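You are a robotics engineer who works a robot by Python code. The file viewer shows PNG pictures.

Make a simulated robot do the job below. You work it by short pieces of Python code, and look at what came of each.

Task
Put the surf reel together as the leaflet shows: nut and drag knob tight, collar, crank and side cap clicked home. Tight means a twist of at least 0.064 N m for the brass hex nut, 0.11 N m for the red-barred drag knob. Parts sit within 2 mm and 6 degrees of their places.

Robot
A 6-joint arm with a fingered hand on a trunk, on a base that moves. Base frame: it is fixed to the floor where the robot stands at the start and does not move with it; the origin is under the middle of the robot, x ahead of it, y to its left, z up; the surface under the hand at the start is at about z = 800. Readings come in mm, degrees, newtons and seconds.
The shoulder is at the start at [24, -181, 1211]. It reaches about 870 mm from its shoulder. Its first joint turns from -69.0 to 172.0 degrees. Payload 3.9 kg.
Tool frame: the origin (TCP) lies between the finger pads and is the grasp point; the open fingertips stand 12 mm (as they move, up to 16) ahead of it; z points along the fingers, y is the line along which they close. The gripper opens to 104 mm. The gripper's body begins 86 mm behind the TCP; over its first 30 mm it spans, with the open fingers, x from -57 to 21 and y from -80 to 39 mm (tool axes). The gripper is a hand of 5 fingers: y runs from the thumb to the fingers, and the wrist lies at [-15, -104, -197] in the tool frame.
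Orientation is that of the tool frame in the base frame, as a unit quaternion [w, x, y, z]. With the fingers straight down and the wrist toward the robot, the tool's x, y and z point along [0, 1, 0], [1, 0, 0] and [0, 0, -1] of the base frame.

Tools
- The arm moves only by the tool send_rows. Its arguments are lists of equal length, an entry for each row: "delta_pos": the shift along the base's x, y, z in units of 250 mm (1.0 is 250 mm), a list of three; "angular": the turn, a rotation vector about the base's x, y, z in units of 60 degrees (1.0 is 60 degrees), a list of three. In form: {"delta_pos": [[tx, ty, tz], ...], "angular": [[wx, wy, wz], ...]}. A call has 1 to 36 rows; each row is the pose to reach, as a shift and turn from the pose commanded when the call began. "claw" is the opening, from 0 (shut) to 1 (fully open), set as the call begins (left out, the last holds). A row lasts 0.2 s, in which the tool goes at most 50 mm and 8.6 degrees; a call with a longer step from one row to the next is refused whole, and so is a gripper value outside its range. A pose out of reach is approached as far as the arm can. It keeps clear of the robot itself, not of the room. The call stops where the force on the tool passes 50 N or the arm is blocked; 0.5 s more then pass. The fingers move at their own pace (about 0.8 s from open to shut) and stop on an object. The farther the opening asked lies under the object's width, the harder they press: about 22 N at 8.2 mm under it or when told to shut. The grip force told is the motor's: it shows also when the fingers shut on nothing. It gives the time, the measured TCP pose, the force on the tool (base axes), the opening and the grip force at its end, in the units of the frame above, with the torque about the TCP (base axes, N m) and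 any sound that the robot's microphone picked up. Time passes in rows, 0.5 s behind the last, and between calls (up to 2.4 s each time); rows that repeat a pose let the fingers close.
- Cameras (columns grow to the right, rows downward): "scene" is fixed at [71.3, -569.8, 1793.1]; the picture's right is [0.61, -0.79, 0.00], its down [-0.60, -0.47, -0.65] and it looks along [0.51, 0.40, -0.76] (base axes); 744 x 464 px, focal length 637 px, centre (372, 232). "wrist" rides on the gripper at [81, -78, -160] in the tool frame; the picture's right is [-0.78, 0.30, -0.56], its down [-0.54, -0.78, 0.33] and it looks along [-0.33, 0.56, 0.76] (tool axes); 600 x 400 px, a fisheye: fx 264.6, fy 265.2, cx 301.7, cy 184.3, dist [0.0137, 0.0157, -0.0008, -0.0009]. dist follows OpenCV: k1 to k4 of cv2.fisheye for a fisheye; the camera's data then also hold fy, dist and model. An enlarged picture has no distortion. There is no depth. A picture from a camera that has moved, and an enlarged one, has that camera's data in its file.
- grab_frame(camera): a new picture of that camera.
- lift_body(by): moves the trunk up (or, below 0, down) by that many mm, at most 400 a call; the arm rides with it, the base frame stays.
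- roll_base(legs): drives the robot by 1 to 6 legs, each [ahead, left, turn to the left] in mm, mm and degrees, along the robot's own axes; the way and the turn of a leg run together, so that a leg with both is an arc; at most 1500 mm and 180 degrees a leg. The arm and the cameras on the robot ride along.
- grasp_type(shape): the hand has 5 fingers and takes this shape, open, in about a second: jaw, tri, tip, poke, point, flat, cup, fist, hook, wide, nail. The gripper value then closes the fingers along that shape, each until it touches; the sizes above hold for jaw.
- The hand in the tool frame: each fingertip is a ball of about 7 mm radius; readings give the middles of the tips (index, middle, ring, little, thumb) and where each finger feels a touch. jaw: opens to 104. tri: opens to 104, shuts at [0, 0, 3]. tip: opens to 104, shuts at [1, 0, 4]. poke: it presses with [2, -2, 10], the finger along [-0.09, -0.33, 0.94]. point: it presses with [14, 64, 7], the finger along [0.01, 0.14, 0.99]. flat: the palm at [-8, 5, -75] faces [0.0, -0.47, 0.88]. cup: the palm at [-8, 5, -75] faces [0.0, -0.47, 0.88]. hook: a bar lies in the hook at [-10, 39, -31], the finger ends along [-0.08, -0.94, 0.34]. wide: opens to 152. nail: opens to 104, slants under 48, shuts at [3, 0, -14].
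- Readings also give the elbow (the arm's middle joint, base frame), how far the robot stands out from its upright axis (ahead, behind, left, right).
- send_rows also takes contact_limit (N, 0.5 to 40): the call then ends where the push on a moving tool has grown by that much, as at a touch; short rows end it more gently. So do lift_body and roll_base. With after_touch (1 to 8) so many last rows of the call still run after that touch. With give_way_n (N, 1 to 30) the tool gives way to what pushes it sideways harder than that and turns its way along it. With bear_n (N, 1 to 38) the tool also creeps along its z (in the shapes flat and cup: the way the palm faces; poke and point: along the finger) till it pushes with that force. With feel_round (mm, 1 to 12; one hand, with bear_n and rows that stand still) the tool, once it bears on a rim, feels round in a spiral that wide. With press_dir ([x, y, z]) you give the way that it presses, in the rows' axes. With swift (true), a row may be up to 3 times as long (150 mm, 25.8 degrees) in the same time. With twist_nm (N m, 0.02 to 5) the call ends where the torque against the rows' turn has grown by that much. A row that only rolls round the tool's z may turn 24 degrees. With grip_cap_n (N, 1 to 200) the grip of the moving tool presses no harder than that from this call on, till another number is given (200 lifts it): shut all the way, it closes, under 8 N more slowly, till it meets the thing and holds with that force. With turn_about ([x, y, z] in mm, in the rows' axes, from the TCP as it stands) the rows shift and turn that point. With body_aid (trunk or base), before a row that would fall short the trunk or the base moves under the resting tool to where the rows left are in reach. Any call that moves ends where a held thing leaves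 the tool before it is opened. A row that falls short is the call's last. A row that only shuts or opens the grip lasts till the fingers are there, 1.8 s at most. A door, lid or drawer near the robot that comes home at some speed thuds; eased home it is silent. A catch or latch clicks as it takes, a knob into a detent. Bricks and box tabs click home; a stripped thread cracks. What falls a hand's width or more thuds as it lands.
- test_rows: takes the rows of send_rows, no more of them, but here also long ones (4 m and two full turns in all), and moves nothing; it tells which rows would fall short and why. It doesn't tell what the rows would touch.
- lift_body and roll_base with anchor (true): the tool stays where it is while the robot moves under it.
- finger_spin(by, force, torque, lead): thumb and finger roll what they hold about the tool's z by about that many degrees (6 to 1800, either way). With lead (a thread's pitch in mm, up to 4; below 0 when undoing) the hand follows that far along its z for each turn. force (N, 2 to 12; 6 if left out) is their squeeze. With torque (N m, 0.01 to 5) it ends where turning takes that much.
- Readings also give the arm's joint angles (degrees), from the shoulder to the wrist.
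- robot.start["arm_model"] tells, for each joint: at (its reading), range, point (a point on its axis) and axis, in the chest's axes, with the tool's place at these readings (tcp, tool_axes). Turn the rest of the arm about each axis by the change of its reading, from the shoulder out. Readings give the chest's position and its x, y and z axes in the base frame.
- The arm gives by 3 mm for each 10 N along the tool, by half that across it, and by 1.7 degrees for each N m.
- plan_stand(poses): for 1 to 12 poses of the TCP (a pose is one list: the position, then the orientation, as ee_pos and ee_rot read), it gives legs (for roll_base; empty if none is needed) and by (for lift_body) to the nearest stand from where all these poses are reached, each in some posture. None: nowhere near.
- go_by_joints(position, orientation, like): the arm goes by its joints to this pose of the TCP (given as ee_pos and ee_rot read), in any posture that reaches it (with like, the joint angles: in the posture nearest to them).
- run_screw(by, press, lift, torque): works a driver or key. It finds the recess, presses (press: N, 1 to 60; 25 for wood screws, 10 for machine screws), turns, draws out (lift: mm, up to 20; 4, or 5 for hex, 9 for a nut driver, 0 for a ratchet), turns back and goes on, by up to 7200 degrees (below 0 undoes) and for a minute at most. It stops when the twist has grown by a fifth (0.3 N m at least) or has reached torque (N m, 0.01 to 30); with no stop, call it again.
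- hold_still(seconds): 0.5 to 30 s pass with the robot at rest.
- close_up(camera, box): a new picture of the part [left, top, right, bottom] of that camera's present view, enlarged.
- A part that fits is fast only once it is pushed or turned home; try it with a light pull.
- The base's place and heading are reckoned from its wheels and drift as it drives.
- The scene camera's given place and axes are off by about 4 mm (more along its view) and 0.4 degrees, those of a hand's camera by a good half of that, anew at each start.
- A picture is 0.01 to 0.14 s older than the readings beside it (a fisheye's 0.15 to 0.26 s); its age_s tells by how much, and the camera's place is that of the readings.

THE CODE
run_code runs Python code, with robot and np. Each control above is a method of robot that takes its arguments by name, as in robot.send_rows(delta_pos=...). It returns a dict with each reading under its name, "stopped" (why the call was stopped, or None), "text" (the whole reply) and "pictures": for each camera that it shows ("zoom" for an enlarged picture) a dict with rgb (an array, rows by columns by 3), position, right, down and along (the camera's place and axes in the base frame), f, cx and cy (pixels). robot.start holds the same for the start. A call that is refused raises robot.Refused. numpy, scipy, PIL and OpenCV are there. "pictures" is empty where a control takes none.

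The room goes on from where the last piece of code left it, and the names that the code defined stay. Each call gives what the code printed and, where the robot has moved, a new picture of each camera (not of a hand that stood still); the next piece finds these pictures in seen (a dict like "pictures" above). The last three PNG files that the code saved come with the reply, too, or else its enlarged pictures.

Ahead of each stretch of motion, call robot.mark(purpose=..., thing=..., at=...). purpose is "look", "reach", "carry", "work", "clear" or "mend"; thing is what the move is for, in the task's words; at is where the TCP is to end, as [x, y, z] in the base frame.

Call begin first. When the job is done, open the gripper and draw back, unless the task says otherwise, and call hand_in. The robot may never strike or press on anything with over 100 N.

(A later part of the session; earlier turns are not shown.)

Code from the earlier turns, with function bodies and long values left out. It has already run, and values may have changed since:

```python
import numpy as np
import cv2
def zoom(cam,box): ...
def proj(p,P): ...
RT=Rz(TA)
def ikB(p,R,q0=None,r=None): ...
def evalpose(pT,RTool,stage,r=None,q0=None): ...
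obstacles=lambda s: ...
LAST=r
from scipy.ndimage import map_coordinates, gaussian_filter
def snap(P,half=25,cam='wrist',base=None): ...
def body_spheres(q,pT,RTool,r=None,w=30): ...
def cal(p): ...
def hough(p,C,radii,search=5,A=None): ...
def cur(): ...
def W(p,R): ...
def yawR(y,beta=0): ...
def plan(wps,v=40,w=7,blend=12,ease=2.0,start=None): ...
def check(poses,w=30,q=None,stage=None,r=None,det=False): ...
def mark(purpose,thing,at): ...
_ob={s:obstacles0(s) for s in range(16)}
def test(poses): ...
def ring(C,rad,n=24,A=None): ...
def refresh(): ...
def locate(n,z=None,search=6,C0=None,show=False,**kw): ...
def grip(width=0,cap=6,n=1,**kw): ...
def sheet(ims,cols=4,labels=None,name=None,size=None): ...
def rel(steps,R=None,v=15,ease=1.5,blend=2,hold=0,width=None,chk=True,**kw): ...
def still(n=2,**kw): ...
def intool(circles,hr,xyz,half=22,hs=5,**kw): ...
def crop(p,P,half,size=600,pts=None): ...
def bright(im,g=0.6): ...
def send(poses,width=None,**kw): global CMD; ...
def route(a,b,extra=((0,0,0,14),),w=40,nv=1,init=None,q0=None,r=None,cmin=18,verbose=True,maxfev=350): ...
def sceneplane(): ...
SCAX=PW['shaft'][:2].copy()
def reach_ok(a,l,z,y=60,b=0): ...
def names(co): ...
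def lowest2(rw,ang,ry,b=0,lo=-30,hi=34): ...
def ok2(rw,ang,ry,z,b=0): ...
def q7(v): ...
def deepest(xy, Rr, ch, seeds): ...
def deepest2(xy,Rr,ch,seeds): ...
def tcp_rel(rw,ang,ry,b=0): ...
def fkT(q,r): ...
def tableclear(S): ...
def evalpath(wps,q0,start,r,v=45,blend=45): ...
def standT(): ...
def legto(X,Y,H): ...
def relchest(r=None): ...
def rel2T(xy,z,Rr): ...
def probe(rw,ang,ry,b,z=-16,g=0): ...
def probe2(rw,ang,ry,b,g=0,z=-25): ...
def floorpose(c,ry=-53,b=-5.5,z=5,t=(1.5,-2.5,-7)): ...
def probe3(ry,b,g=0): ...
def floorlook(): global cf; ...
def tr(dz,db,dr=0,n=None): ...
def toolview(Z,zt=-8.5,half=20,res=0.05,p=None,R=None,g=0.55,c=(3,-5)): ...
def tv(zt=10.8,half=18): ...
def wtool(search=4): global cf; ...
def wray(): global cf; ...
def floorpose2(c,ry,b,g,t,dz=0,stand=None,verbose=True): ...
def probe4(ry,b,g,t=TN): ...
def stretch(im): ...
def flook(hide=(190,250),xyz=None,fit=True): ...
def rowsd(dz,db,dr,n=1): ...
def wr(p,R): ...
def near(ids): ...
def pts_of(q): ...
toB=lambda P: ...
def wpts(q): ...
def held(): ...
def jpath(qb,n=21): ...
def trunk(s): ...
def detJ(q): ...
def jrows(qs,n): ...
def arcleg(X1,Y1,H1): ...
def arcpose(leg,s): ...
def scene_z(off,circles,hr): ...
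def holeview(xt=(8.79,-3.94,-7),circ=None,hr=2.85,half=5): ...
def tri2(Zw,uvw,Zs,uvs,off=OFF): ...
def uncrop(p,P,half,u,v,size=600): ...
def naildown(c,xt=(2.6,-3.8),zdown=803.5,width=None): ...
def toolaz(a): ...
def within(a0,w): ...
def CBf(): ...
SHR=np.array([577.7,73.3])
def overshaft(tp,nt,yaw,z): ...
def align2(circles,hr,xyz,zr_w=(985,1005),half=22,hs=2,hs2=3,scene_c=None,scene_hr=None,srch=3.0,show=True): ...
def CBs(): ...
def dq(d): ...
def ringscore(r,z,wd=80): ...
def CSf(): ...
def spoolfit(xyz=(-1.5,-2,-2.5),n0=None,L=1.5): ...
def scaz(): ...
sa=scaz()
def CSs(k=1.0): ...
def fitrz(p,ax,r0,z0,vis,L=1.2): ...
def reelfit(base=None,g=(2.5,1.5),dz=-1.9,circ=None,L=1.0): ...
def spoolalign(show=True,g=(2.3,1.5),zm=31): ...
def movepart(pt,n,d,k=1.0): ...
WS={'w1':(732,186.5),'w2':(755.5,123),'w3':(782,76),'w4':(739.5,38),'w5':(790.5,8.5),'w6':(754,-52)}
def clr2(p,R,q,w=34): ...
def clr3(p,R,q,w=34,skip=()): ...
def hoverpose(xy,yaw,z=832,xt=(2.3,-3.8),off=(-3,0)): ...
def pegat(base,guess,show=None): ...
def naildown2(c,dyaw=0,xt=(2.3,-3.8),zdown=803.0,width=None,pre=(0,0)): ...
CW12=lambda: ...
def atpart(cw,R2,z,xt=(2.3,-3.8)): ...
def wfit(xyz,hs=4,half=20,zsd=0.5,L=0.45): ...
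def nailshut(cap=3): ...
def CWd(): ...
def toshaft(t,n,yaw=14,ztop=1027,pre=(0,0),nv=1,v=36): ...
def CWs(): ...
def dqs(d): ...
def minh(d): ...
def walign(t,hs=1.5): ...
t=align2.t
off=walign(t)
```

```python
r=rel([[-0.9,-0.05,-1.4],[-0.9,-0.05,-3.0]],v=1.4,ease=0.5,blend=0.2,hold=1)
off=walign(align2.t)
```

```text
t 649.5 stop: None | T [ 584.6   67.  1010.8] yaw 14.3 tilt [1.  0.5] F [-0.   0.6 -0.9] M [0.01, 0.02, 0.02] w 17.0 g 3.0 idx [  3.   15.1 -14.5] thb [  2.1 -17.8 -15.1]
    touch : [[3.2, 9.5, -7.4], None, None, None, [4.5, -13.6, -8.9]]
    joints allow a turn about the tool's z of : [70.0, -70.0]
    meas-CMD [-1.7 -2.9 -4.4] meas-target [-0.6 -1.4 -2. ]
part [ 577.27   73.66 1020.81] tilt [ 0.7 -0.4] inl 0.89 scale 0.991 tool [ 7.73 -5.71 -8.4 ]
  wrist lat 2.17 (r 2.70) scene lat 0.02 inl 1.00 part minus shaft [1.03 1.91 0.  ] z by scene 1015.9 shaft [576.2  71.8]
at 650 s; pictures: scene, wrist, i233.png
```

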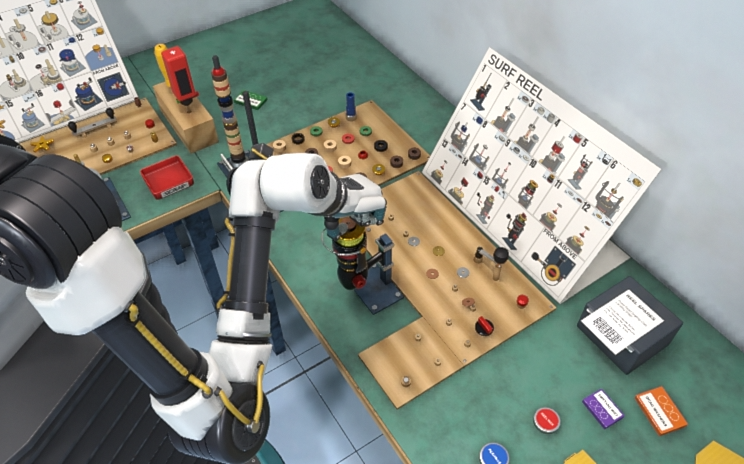

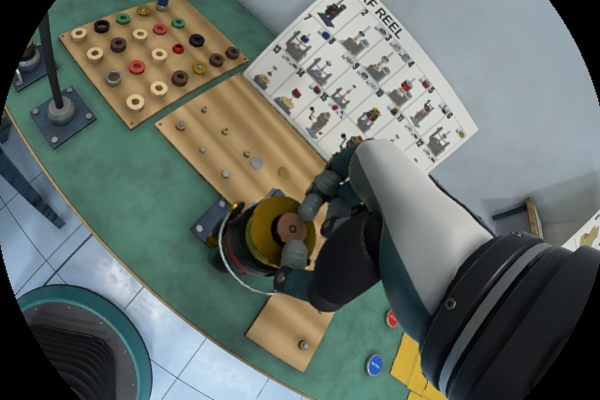

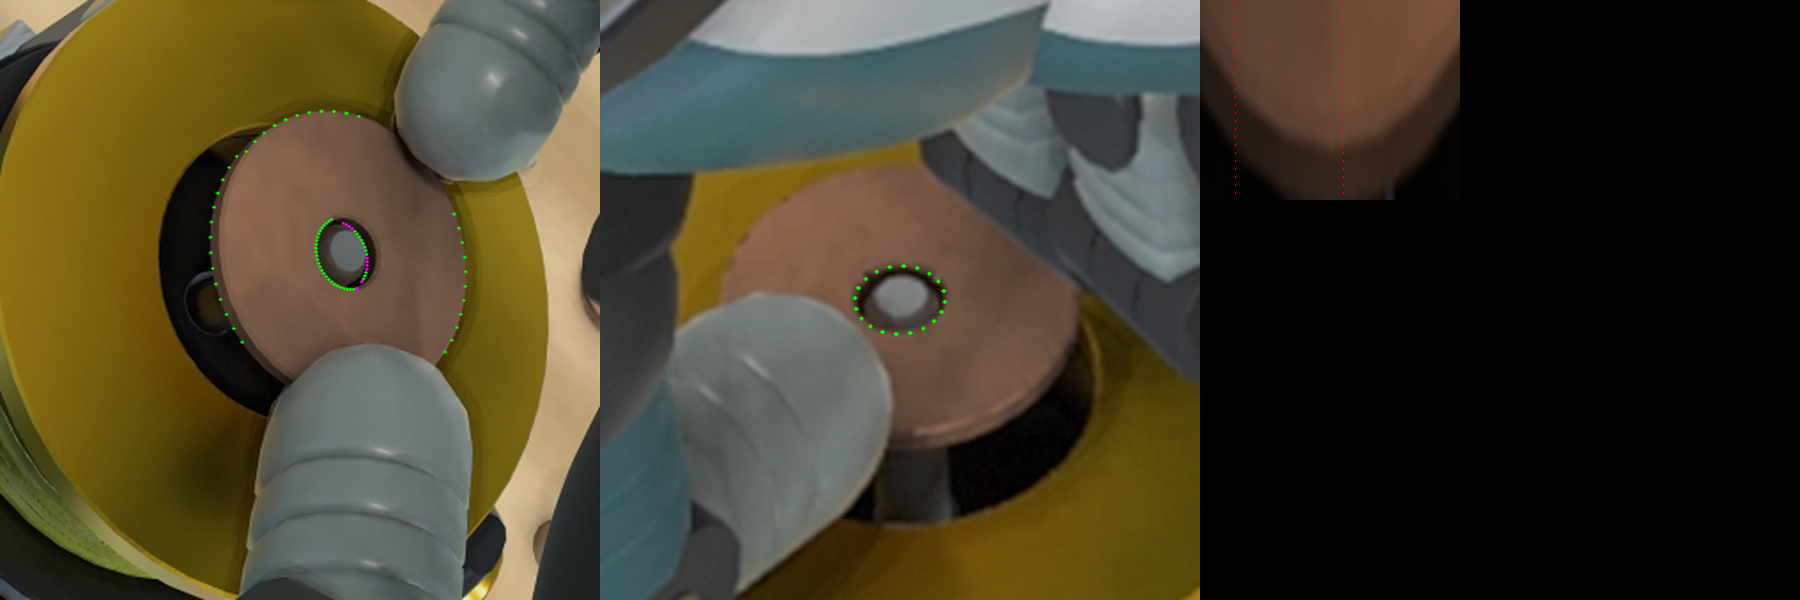

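```python
r=rel([[0,0,-6.3]],v=2.5,ease=0.6,contact_limit=3)
p,R=cur();mark('clear','brown washer',p+[0,0,25])
r=grip(30,200,1)
def recess():
    Zc=snap(np.r_[SCAX,1008],20,'scene');Zw=snap(RT@np.r_[SHR,1004],20)
    sheet([bright(Zw['rgb'],0.55),bright(crop(Zc,np.r_[SCAX,1008],20,600),0.55)],2)
recess()
```

```text
t 650.8 stop: None | T [ 584.2   67.6 1004. ] yaw 14.3 tilt [1.  0.5] F [ 2.4 -1.   1.1] M [0.01, 0.01, 0.0] w 17.0 g 3.1 idx [  3.   15.1 -14.5] thb [  2.1 -17.8 -15.1]
    touch : [[3.4, 10.1, -7.9], None, None, None, [5.0, -12.7, -7.5]]
    joints allow a turn about the tool's z of : [70.0, -120.0]
    meas-CMD [-2.1 -2.3 -4.9] meas-target [-0.7 -0.1 -2.2]
t 652.1 stop: None | T [ 584.7   68.4 1005.4] yaw 14.3 tilt [1.  0.5] F [-0.2 -0.5  0.8] M [0.0, -0.03, 0.03] w 31.0 g 0.0 idx [  2.1  22.8 -14.1] thb [  1.2 -22.8 -15. ]
    mean force : [0.25, -0.27, 0.69]
    touch : [[5.8, 18.7, -6.5], None, None, None, None]
    joints allow a turn about the tool's z of : [70.0, -120.0]
at 652 s; pictures: scene, wrist, i234.png
```

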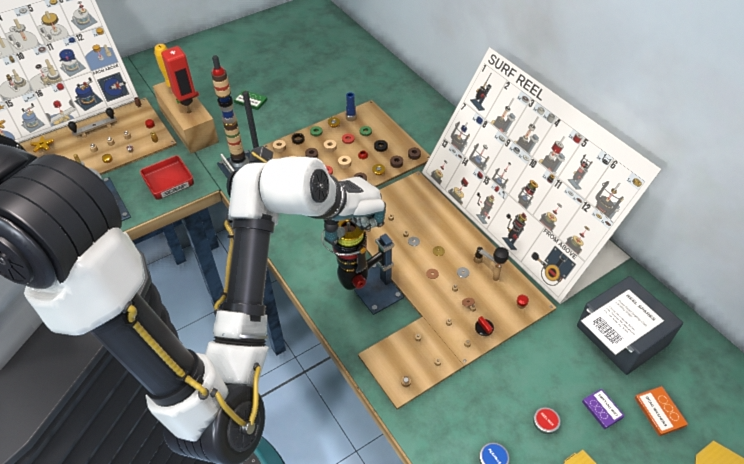

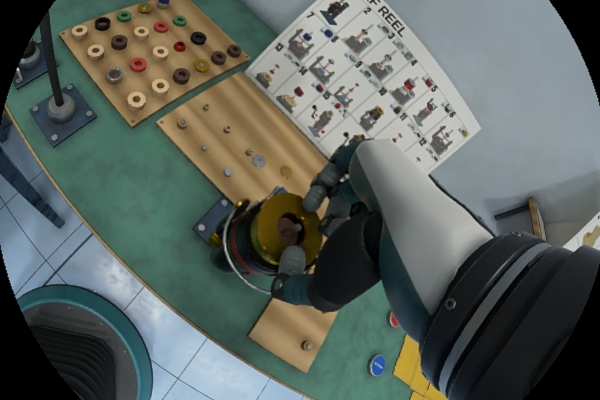

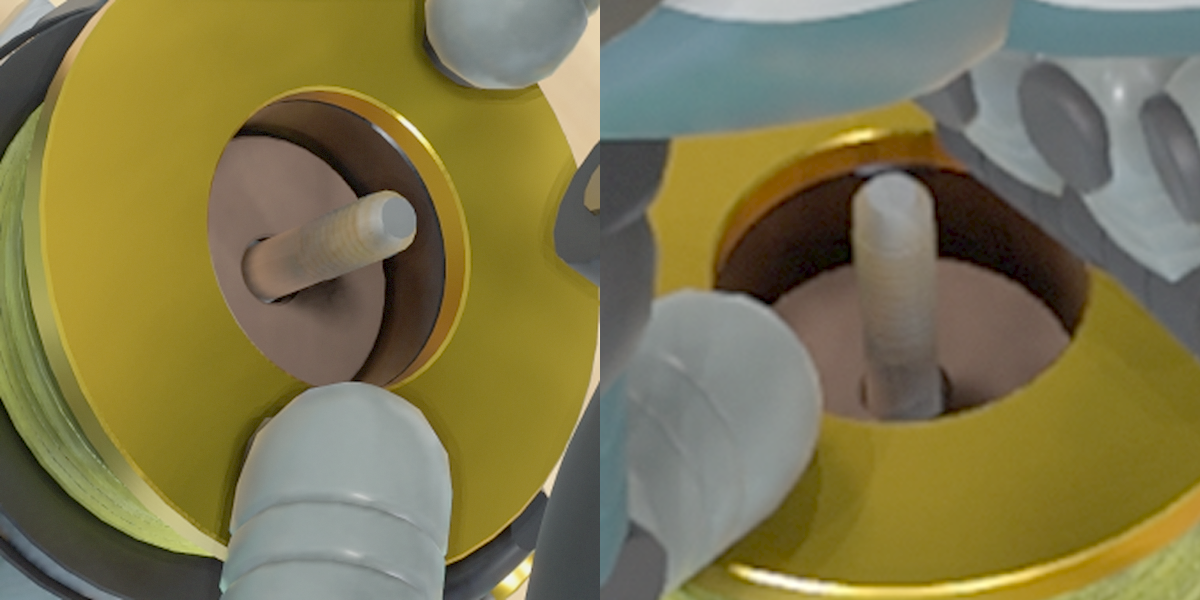

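```python
def stackz(z0,show=False):
    Zc=snap(np.r_[SCAX,1005],20,'scene');P,_=sceneplane()
    a=fitrz(Zc,P[:2],12.6,1009.5,within(sa,50),L=1.0) if False else None
    pc=cal(Zc);im=gaussian_filter(Zc['rgb'].astype(float),(0.8,0.8,0));out=[]
    for r_,zs,azs in ((12.6,np.arange(1005,1013,.05),np.arange(sa-30,sa+45,3.)),(11.9,np.arange(z0-4,z0+4,.05),np.r_[np.arange(sa+180-45,sa+180-18,2.),np.arange(sa+180+18,sa+180+45,2.)])):
        th=np.radians(azs-19.1);V=[]
        for z in zs:
            uv=proj(pc,np.c_[P[0]+r_*np.cos(th),P[1]+r_*np.sin(th),np.full(len(th),z)])-.5
            V.append([map_coordinates(im[...,k],[uv[:,1],uv[:,0]],order=1).mean() for k in range(3)])
        g=np.linalg.norm(np.gradient(np.array(V),axis=0),axis=1);out.append(zs[g.argmax()])
    print('rim z %.2f washer z %.2f depth %.2f'%(out[0],out[1],out[0]-out[1]));return out
stackz(998)
Zs=zoom('scene',[385,215,505,345]);pc=cal(Zs)
def topview(Z,z,X,Y,res=0.2):
    xs=np.arange(X[1],X[0],-res);ys=np.arange(Y[1],Y[0],-res);G=np.stack(np.meshgrid(xs,ys,indexing='ij'),-1)
    Pt=np.c_[G.reshape(-1,2),np.full(G.shape[0]*G.shape[1],z)]@RT.T;uv=(proj(cal(Z),Pt)-.5).reshape(G.shape).astype(np.float32)
    im=cv2.remap(Z['rgb'],uv[...,0],uv[...,1],cv2.INTER_CUBIC)
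    for x in range(int(np.ceil(X[0]/20)*20),int(X[1]),20):
        for y in range(int(np.ceil(Y[0]/20)*20),int(Y[1]),20):
            u,v=int((Y[1]-y)/res),int((X[1]-x)/res);cv2.circle(im,(u,v),2,(0,255,0),-1)
            if x%40==0 and y%40==0: cv2.putText(im,'%d,%d'%(x,y),(u+3,v-3),0,0.4,(255,255,255),1)
    return im
sheet([topview(Zs,808.5,(680,870),(-140,170),0.2)],1)
```

```text
rim z 1010.15 washer z 998.55 depth 11.60
at 652 s; pictures: i235.png
```

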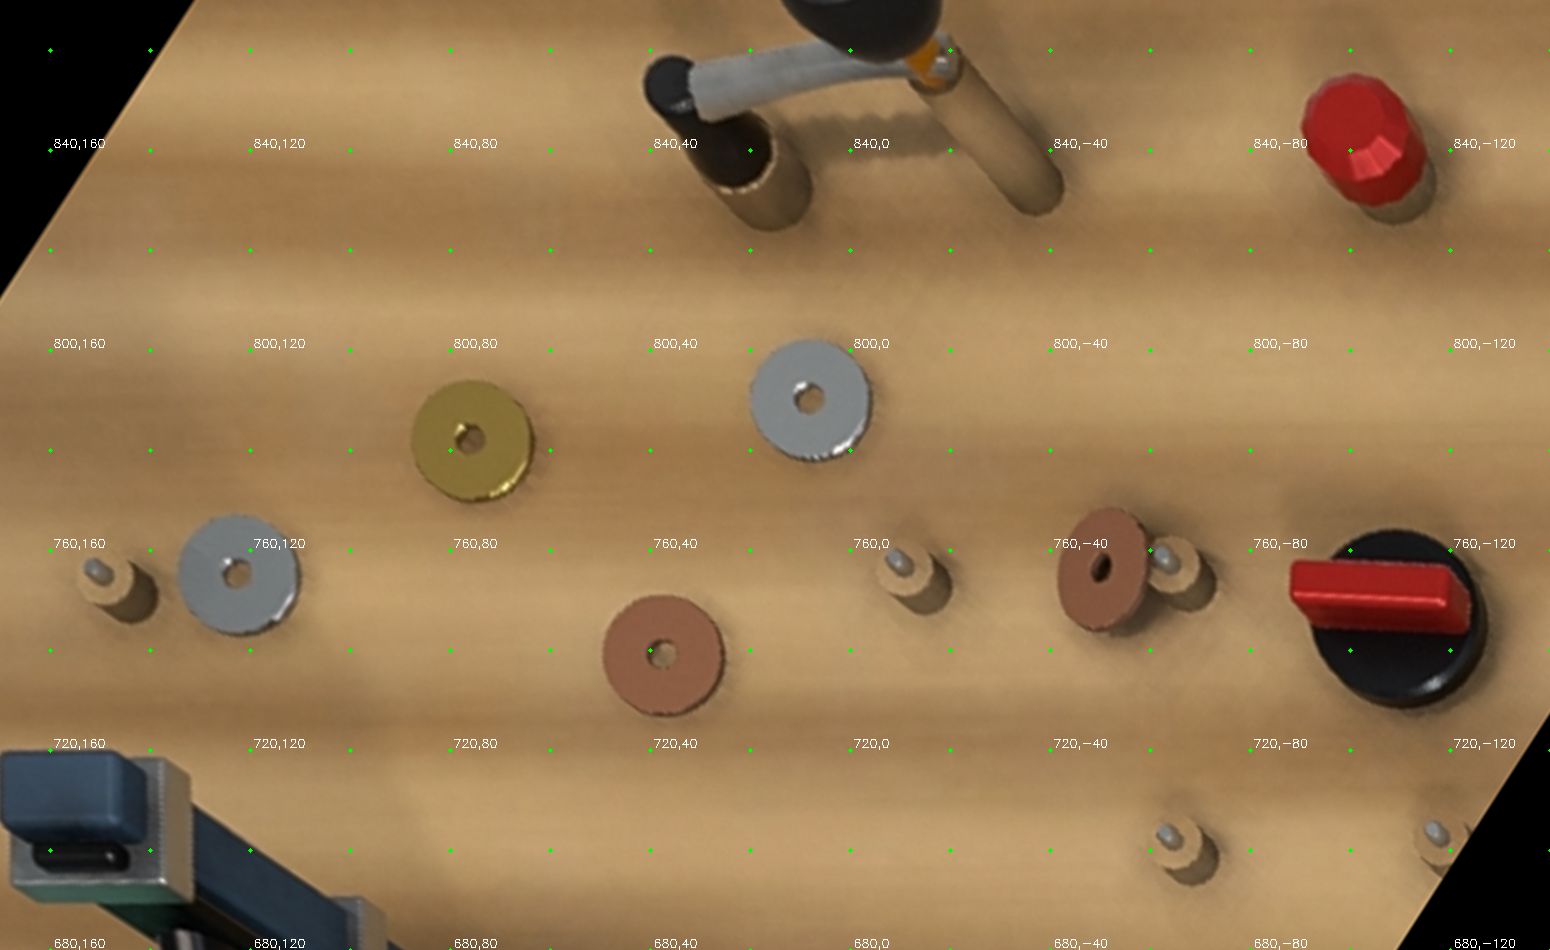

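```python
PEGS=[(751,144),(753,-14),(753,-67),(699,-68),(699,-120)]
O=obstacles(10);print(np.round(O['rotor'],0)[[0,5,10,15,20,25,29]])
for y in (-36,-40,-44):
  for b in (0,):
    R_=yawR(y,b);p_=np.r_[np.array(WS['w2']),801]-R_@[3,-3.8,0];m,c_,q,cc=evalpose(p_,R_,10)
    S=body_spheres(q,p_,R_,w=34);o=O['rotor'];D=np.linalg.norm(S[:,None,:3]-o[None,:,:3],axis=2)-S[:,None,3]-o[None,:,3];i=np.unravel_index(D.argmin(),D.shape)
    print(y,b,round(m),[(k,round(v[0]),int(v[1])) for k,v in clr3(p_,R_,q)[:3]],S[i[0]].round(),o[i[1]].round())
print(np.round(S[28:],0))
```

```text
[[583. 108. 930.   8.]
 [583. 108. 979.   8.]
 [583.  40. 960.   8.]
 [571.  37. 988.   2.]
 [540.  66. 988.   2.]
 [554. 104. 988.   2.]
 [583.  74. 932.  24.]]
-36 0 18 [('rotor', 7, 41), ('spool', 16, 41), ('post', 22, 3)] [535. 147. 999.  40.] [562. 108. 988.   2.]
-40 0 18 [('rotor', 10, 41), ('spool', 19, 41), ('post', 24, 8)] [ 538.  153. 1002.   40.] [562. 108. 988.   2.]
-44 0 18 [('rotor', 14, 41), ('spool', 23, 41), ('post', 25, 8)] [ 542.  158. 1004.   40.] [562. 108. 988.   2.]
[[ 208.  -25. 1354.   45.]
 [ 256.    0. 1291.   45.]
 [ 305.   26. 1229.   45.]
 [ 353.   51. 1166.   45.]
 [ 401.   77. 1103.   45.]
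 [ 401.   77. 1103.   65.]
 [ 401.   77. 1103.   48.]
 [ 435.   96. 1071.   48.]
 [ 469.  115. 1039.   48.]
 [ 469.  115. 1039.   40.]
 [ 488.  126. 1030.   40.]
 [ 506.  137. 1022.   40.]
 [ 524.  148. 1013.   40.]
 [ 542.  158. 1004.   40.]
 [ 561.  169.  996.   40.]
 [ 579.  180.  987.   40.]
 [ 597.  191.  978.   40.]
 [ 615.  202.  970.   40.]
 [ 634.  213.  961.   40.]
 [ 631.  215.  958.   46.]
 [ 647.  201.  974.   46.]
 [ 663.  186.  991.   46.]
 [ 679.  172. 1007.   46.]]
at 652 s; pictures: none, as the robot has not moved
```

```python
sp=[[580+r_*np.cos(a),74+r_*np.sin(a),z,8] for r_,z in ((20,1002),(22,985),(22,966)) for a in np.arange(0,6.28,0.5236)]+[[580,74,1002,8],[580,74,1015,5]]
for s in range(10,16):
    _ob[s]['spool']=np.array(sp,float)
def goto_hover(h,w=36,up=20,vert=14,cmin=12,nv=1,init=None,v=38):
    p,R=cur();u=W(p+[0,0,up],R);h0=W(h[0]+[0,0,vert],h[1])
    wps=route(u,h0,extra=((0,0,-12,8),),w=w,nv=nv,cmin=cmin,init=init)
    ps=plan([u]+wps+[h],v=v,w=7,blend=14,ease=3);ps+=[ps[-1]]
    m,c,j=check(ps[3:],w=w,q=ikB(RT@ps[3][0],RT@ps[3][1],LAST['joint angles'])[0]);tt=test(ps)
    if 'short' in tt or m<0.5 or c<6 or j>25: raise Exception(tt)
    return send(ps,w)
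h=hoverpose(WS['w2'],-42,xt=(3.3,-3.8),off=(-3.5,1.5))
mark('reach','steel washer',h[0]-[0,0,31])
r=goto_hover(h,w=34)
c=locate('w2',z=809,search=8,show=True)
```

```text
route [[619.0, 83.0, 1069.0, 8.0]] len 434 pen 3 margin 11 clear 12 q2max 22
check: rows 11 margin 12 clearance 20 ('rotor', 41) step 13 q [ 31.   4.   0.  46. -34. -70.  85.]
t 655.7 stop: None | T [754.8 119.9 831.2] yaw -41.8 tilt [ 0.1 -0.2] F [ 0.8 -0.6 -0.4] M [0.06, 0.02, -0.03] w 34.6 g 0.0 idx [  2.1  23.8 -14.1] thb [  1.1 -24.6 -14.5]
    joints allow a turn about the tool's z of : [20.0, -130.0]
    meas-CMD [ 0.7 -1.1 -4.3] meas-target [ 2.2  0.4 -0.8]
Traceback (most recent call last):
  File "code351", line 14, in <module>
    c=locate('w2',z=809,search=8,show=True)
  File "code40", line 9, in locate
    C1=hough(pc,C0,FE[n],search);C,rad,rms,inl=fitcircle(pc,C1,FE[n][0],0.7,**kw)
  File "code27", line 12, in hough
    im=topview(p,C,half,res,A).astype(np.float32);im=cv2.GaussianBlur(im,(0,0),1.2)
       ~~~~~~~^^^^^^^^^^^^^^^^
  File "code349", line 15, in topview
    xs=np.arange(X[1],X[0],-res);ys=np.arange(Y[1],Y[0],-res);G=np.stack(np.meshgrid(xs,ys,indexing='ij'),-1)
                 ~^^^
TypeError: 'int' object is not subscriptable
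at 656 s; pictures: scene, wrist, 2173_zoom.png
```

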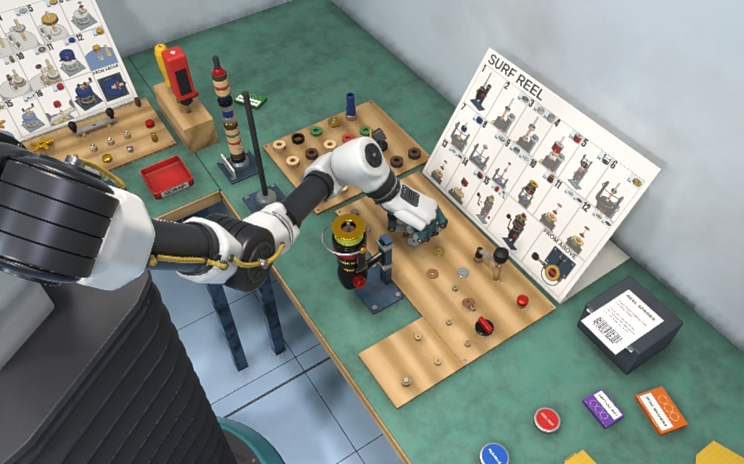

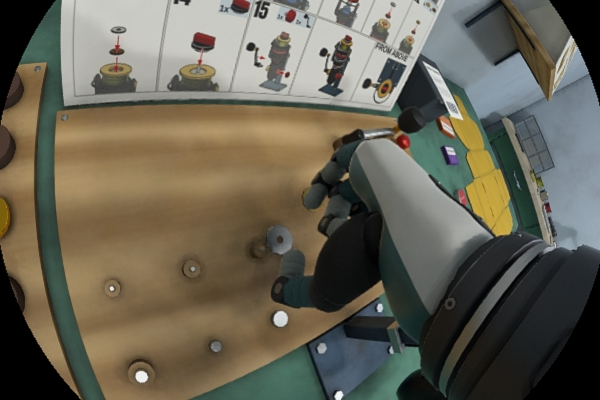

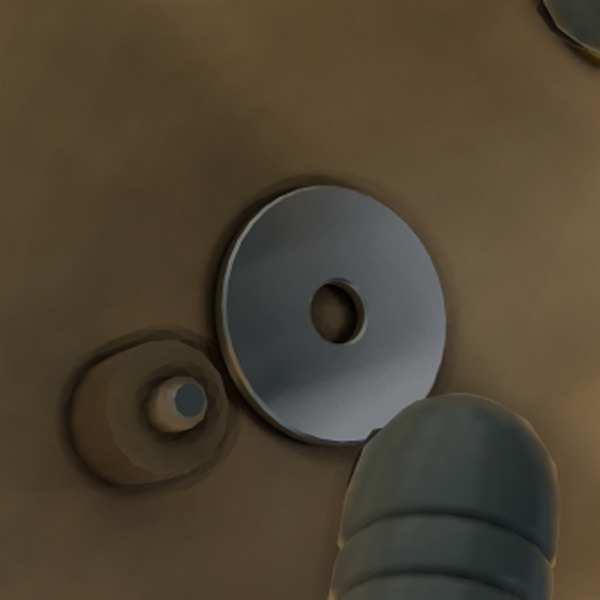

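```python
import linecache,ast
mapview=topview
found=[]
for k,v in linecache.cache.items():
    if k.startswith('code') and len(v)>2:
        src=''.join(v[2])
        if 'def topview' in src:
            for nd in ast.parse(src).body:
                if isinstance(nd,ast.FunctionDef) and nd.name=='topview': found.append((k,ast.get_source_segment(src,nd)))
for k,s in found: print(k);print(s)
```

```text
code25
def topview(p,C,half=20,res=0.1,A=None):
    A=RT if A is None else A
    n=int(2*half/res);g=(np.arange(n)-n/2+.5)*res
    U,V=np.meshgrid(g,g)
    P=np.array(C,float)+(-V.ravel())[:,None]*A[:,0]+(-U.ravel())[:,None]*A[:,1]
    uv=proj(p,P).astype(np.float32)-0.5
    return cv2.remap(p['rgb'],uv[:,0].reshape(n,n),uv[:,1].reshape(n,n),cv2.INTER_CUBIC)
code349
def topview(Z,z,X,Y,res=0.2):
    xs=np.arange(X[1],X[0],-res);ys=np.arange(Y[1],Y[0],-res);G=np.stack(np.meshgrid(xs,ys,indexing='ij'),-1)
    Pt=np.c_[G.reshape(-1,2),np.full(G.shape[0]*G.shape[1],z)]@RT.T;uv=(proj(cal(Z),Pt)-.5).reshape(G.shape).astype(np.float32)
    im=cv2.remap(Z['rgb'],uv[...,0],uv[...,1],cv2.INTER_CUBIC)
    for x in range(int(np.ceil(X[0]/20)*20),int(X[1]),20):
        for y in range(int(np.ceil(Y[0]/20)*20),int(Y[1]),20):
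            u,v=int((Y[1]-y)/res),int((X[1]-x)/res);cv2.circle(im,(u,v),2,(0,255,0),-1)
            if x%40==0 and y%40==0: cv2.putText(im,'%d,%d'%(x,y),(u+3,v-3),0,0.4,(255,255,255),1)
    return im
at 656 s; pictures: none, as the robot has not moved
```

```python
exec(found[0][1])
c=locate('w2',z=809,search=8)
base=refresh();Z=snap(RT@np.r_[c[:2]+[-4,21],813],16,base=base);C=hough(cal(Z),RT@np.r_[c[:2]+[-4,21.5],816],[5.5],3);p,R=cur()
print('peg rel washer, tool',R.T@(RT.T@C-c),'washer in tool',R.T@(c-p))
sheet([bright(locate.im,0.7),bright(crop(Z,C-[0,0,4],16,400,np.vstack([ring(C,5.5,30),ring(C-[0,0,8.5],5.5,30)])),0.6)],2)
print(minh((c-p-R@[3.3,-3.8,0])[:2]))
```

```text
w2 at [751.23 121.32 809.  ] shift [-4.26 -1.68  0.  ] r 12.00 inl 0.82
peg rel washer, tool [ 14.43899268 -17.89277195  -7.02454286] washer in tool [-0.10812539 -4.02353471 23.31184896]
(np.float64(12.477739168040673), array([-12.5, -18.7,  -4. ,  -3.5,  -1.9,  -1.9]))
at 656 s; pictures: i236.png
```

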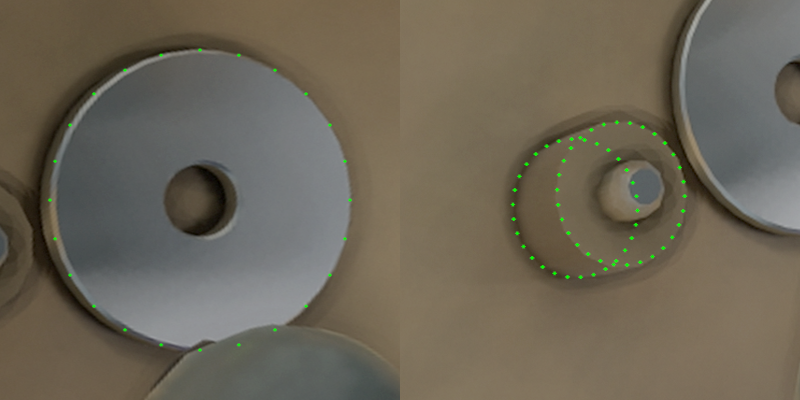

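```python
def descend_to(c,xt,z,v=7,width=None,**kw):
    p,R=cur();e=c-(p+R@np.array([xt[0],xt[1],0]));e[2]=0;dz=z-p[2]
    return rel([e+[0,0,dz*0.6],e+[0,0,dz]],v=v,ease=1,blend=2,hold=1,width=width,**kw)
def wtool(z=809.2,xt=(3,-3.8)):
    p,R=cur();t=intool(CWd(),[12,3.0],(xt[0],xt[1],p[2]-z),half=20,hs=4,zsd=0.5,L=0.45,tiltsd=1,n=90);return t
r=descend_to(c,(3.3,-3.8),806.5,contact_limit=4)
t=wtool()
sheet([bright(intool.im,0.6),bright(tv(t[2],24),0.6)],2)
```

```text
t 657.5 stop: None | T [751.2 116.5 807.5] yaw -41.8 tilt [ 0.1 -0.2] F [0.1 1.3 0.4] M [0.03, 0.0, -0.03] w 34.6 g 0.0 idx [  2.1  23.8 -14.1] thb [  1.1 -24.6 -14.5]
    joints allow a turn about the tool's z of : [20.0, -120.0]
    meas-CMD [-0.5 -2.1 -2.1] meas-target [-0.6  0.2  1. ]
tool [ 6.45 -4.41 -1.7 ] table [749.73 123.46 809.56] tilt [ 0.  -0.4] inl 0.96
at 658 s; pictures: scene, wrist, i237.png
```

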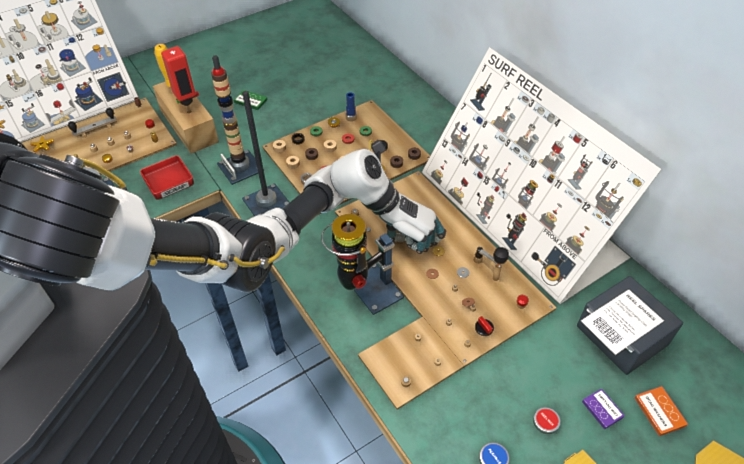

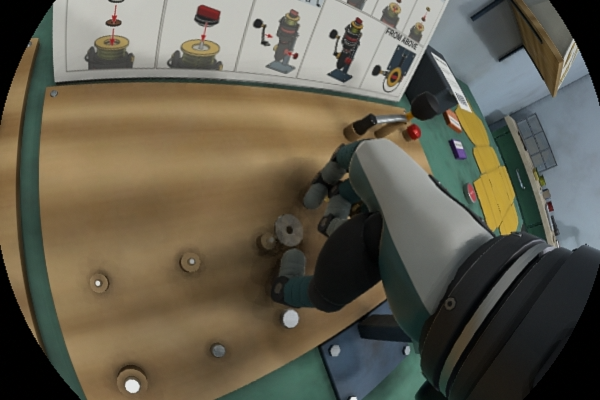

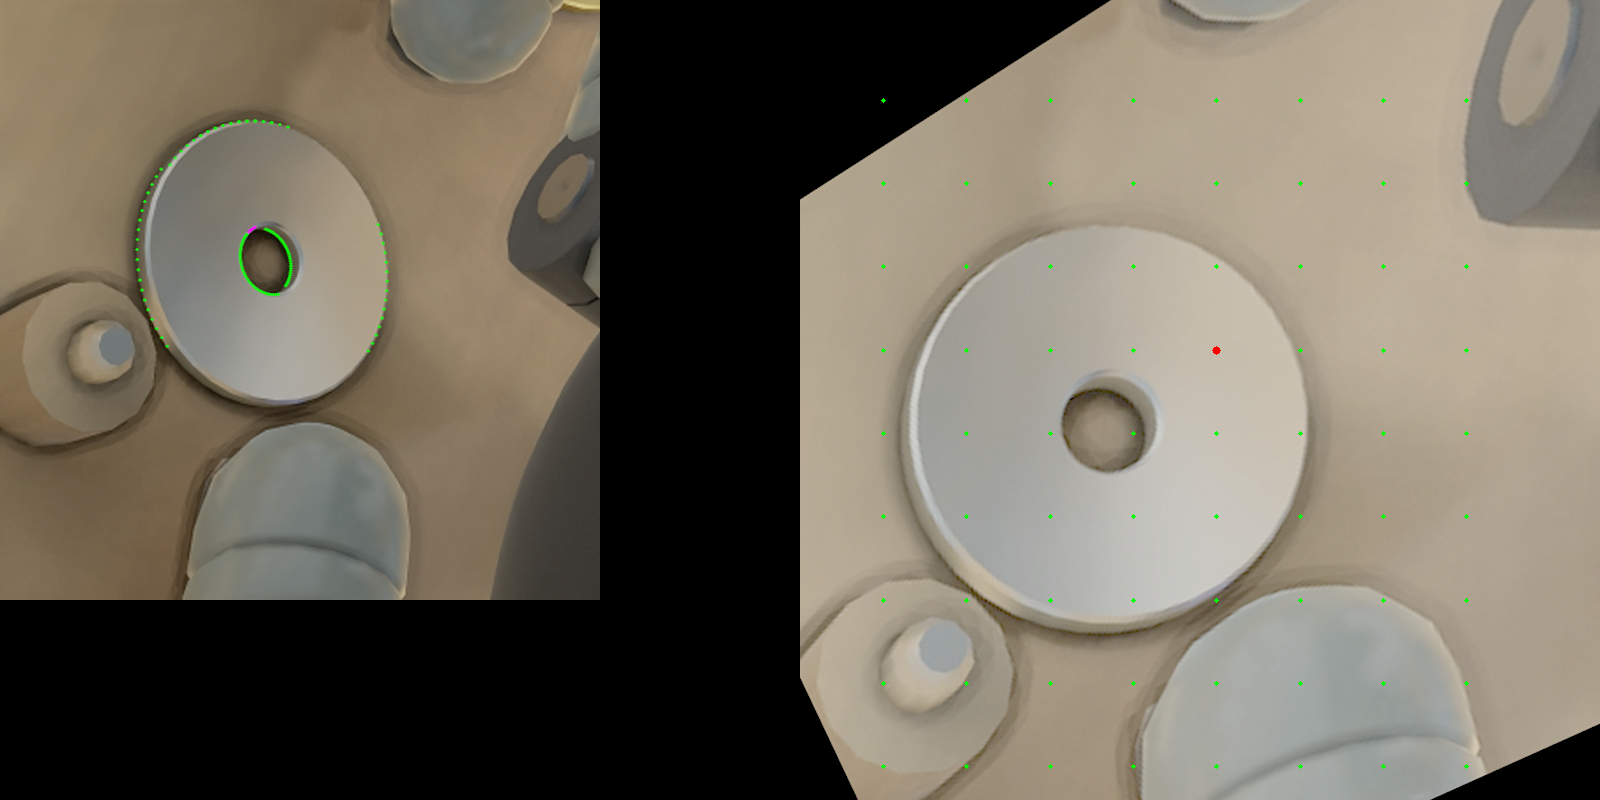

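```python
p,R=cur();e=R@np.array([1.8,-0.5,0]);e[2]=0
r=rel([e+[0,0,-2],e+[0,0,-4]],v=2.5,ease=0.5);r=still(4,bear_n=3)
t=intool(CWd(),[12,3.0],(3,-3.8,-8.3),half=20,hs=4,zsd=0.5,L=0.45,tiltsd=1,n=90)
sheet([bright(intool.im,0.6),bright(tv(t[2],24),0.6)],2)
```

```text
t 658.2 stop: None | T [751.4 118.4 802.2] yaw -41.8 tilt [ 0.1 -0.2] F [0.6 1.  0.5] M [-0.02, 0.0, -0.02] w 34.6 g 0.1 idx [  2.1  23.8 -14.1] thb [  1.1 -24.6 -14.5]
    joints allow a turn about the tool's z of : [20.0, -120.0]
    meas-CMD [-1.2 -1.9 -3.4] meas-target [ 1.9  1.  -1.7]
t 659.3 stop: None | T [752.4 118.2 800.9] yaw -41.8 tilt [ 0.2 -0.1] F [ 0.6 -0.4  2.6] M [0.0, -0.03, 0.01] w 34.3 g 0.1 idx [  2.1  23.8 -14.1] thb [  1.1 -24.6 -14.5]
    mean force : [0.17, 0.29, 1.84]
    touch : [[5.4, 20.1, -7.4], None, None, None, None]
    joints allow a turn about the tool's z of : [10.0, -120.0]
tool [ 5.38 -4.92 -8.3 ] table [750.91 126.1  809.39] tilt [-0.2 -0.6] inl 0.96
at 659 s; pictures: scene, wrist, i238.png
```

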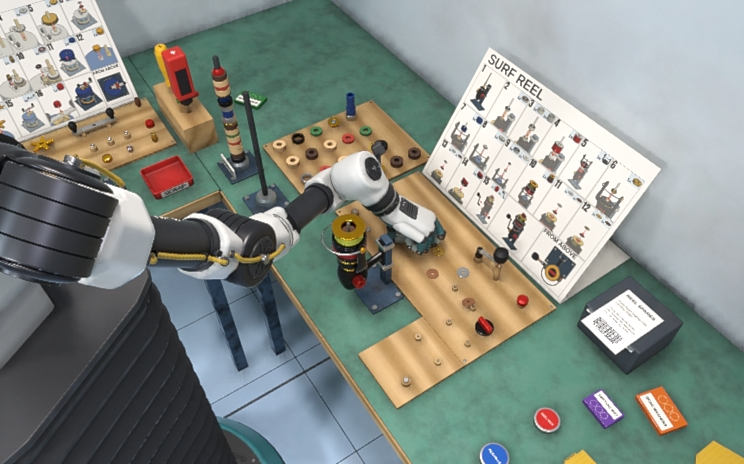

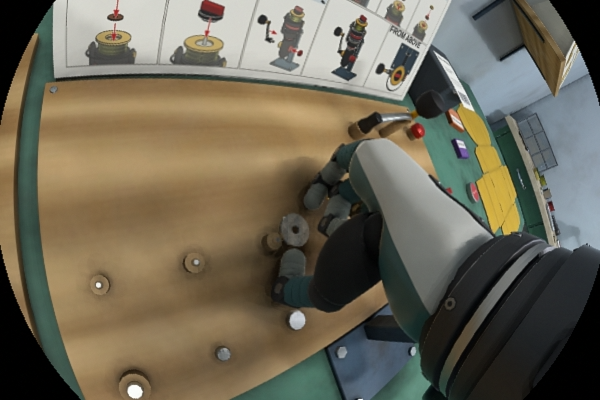

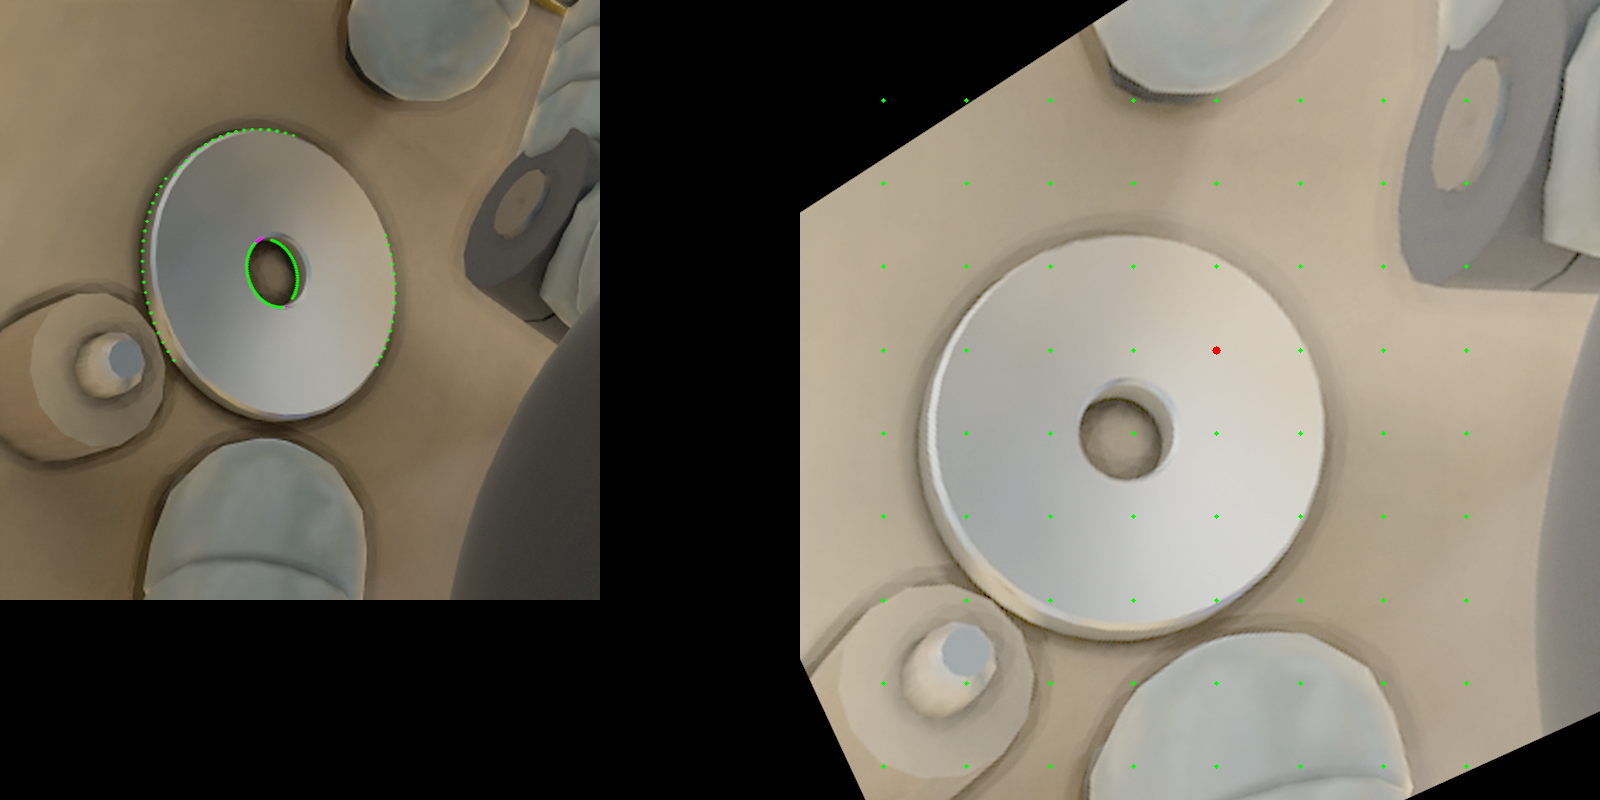

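```python
p,R=cur();e=R@np.array([2.4,-0.3,0]);e[2]=0
r=rel([e],v=1.5,ease=0.5,hold=1,bear_n=2.5)
t=intool(CWd(),[12,3.0],(3,-3.8,-8.3),half=20,hs=4,zsd=0.5,L=0.45,tiltsd=1,n=90)
if t[0]<4.2:
    r=nailshut(3);print(LAST['fingertips'])
    t=intool(CWd(),[12,3.0],(5,-5,-8.3),half=20,hs=5,zsd=0.5,L=0.45,n=90)
sheet([bright(intool.im,0.6),bright(tv(t[2],24),0.6)],2)
```

```text
t 660.1 stop: None | T [752.8 118.4 802.2] yaw -41.9 tilt [ 0.4 -0.2] F [-2.  -1.6  4.2] M [-0.05, -0.07, -0.01] w 33.2 g 0.1 idx [  1.9  24.1 -13. ] thb [  1.1 -24.6 -14.5]
    touch : [[5.2, 19.5, -6.2], None, None, None, None]
    joints allow a turn about the tool's z of : [10.0, -120.0]
tool [ 4.91 -5.09 -8.3 ] table [752.49 125.03 810.89] tilt [-0.1 -0.5] inl 0.96
at 660 s; pictures: scene, wrist, i239.png
```

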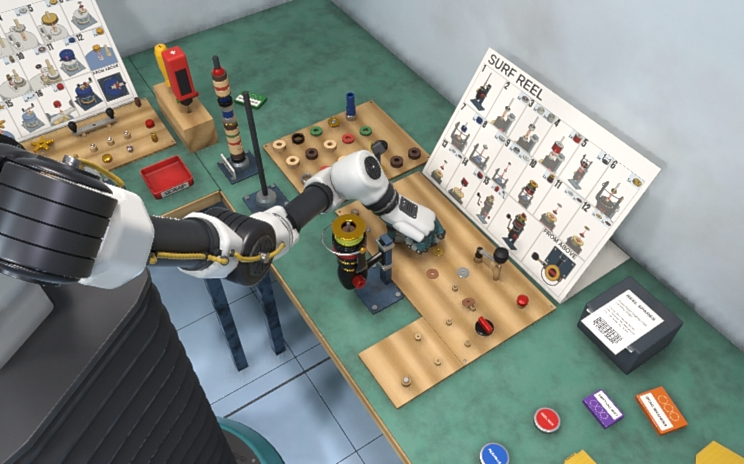

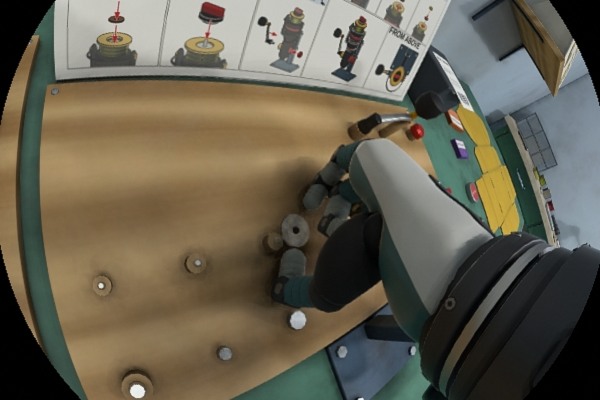

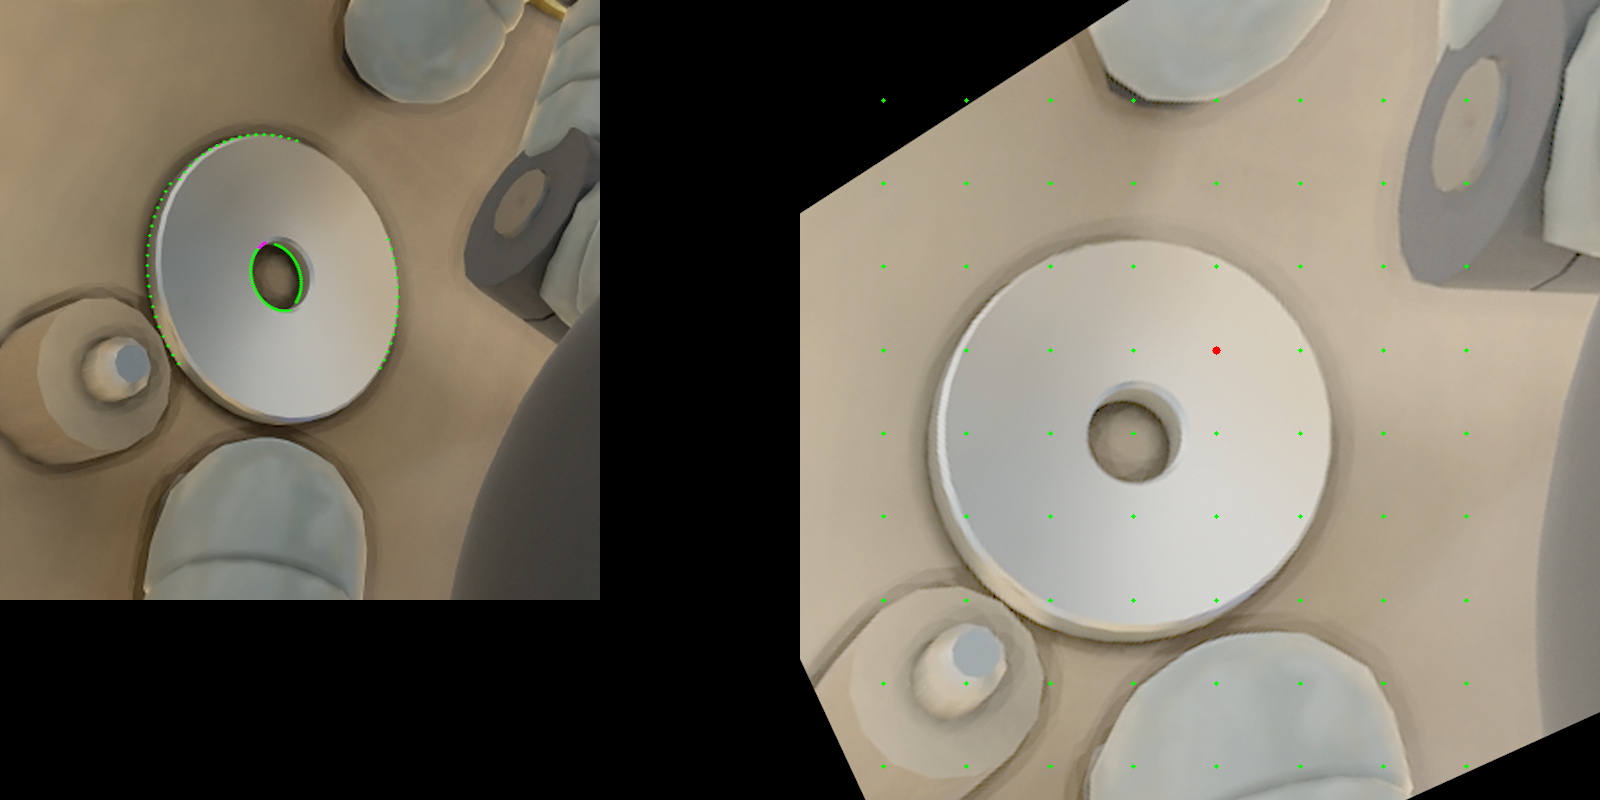

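```python
r=rel([[0,0,2.2]],v=2.2,ease=0.5);r=still(4,bear_n=3)
t=intool(CWd(),[12,3.0],(3,-3.8,-8.3),half=20,hs=4,zsd=0.5,L=0.45,tiltsd=1,n=90)
sheet([bright(intool.im,0.6),bright(tv(t[2],24),0.6)],2)
```

```text
t 661.1 stop: None | T [752.5 120.9 801.4] yaw -41.9 tilt [ 0.1 -0.2] F [-0.2  1.3  0.2] M [-0.03, 0.0, 0.03] w 34.4 g 0.0 idx [  1.6  24.9 -12.6] thb [  1.1 -24.6 -14.5]
    touch : [[5.3, 20.8, -6.3], None, None, None, None]
    joints allow a turn about the tool's z of : [10.0, -120.0]
    meas-CMD [-0.3  2.5 -3. ] meas-target [-0.6  2.9 -3.4]
t 662.2 stop: None | T [753.3 119.6 800.3] yaw -41.9 tilt [ 0.2 -0.1] F [-0.9 -0.5  3.8] M [-0.03, -0.05, -0.01] w 34.3 g 0.1 idx [  1.7  23.9 -14.1] thb [  1.1 -24.6 -14.5]
    mean force : [-0.27, -0.31, 2.04]
    touch : [[5.8, 20.0, -6.8], None, None, None, None]
    joints allow a turn about the tool's z of : [10.0, -120.0]
tool [ 3.09 -4.2  -8.3 ] table [752.07 125.35 809.56] tilt [-0.1 -0.6] inl 1.00
at 662 s; pictures: scene, wrist, i240.png
```

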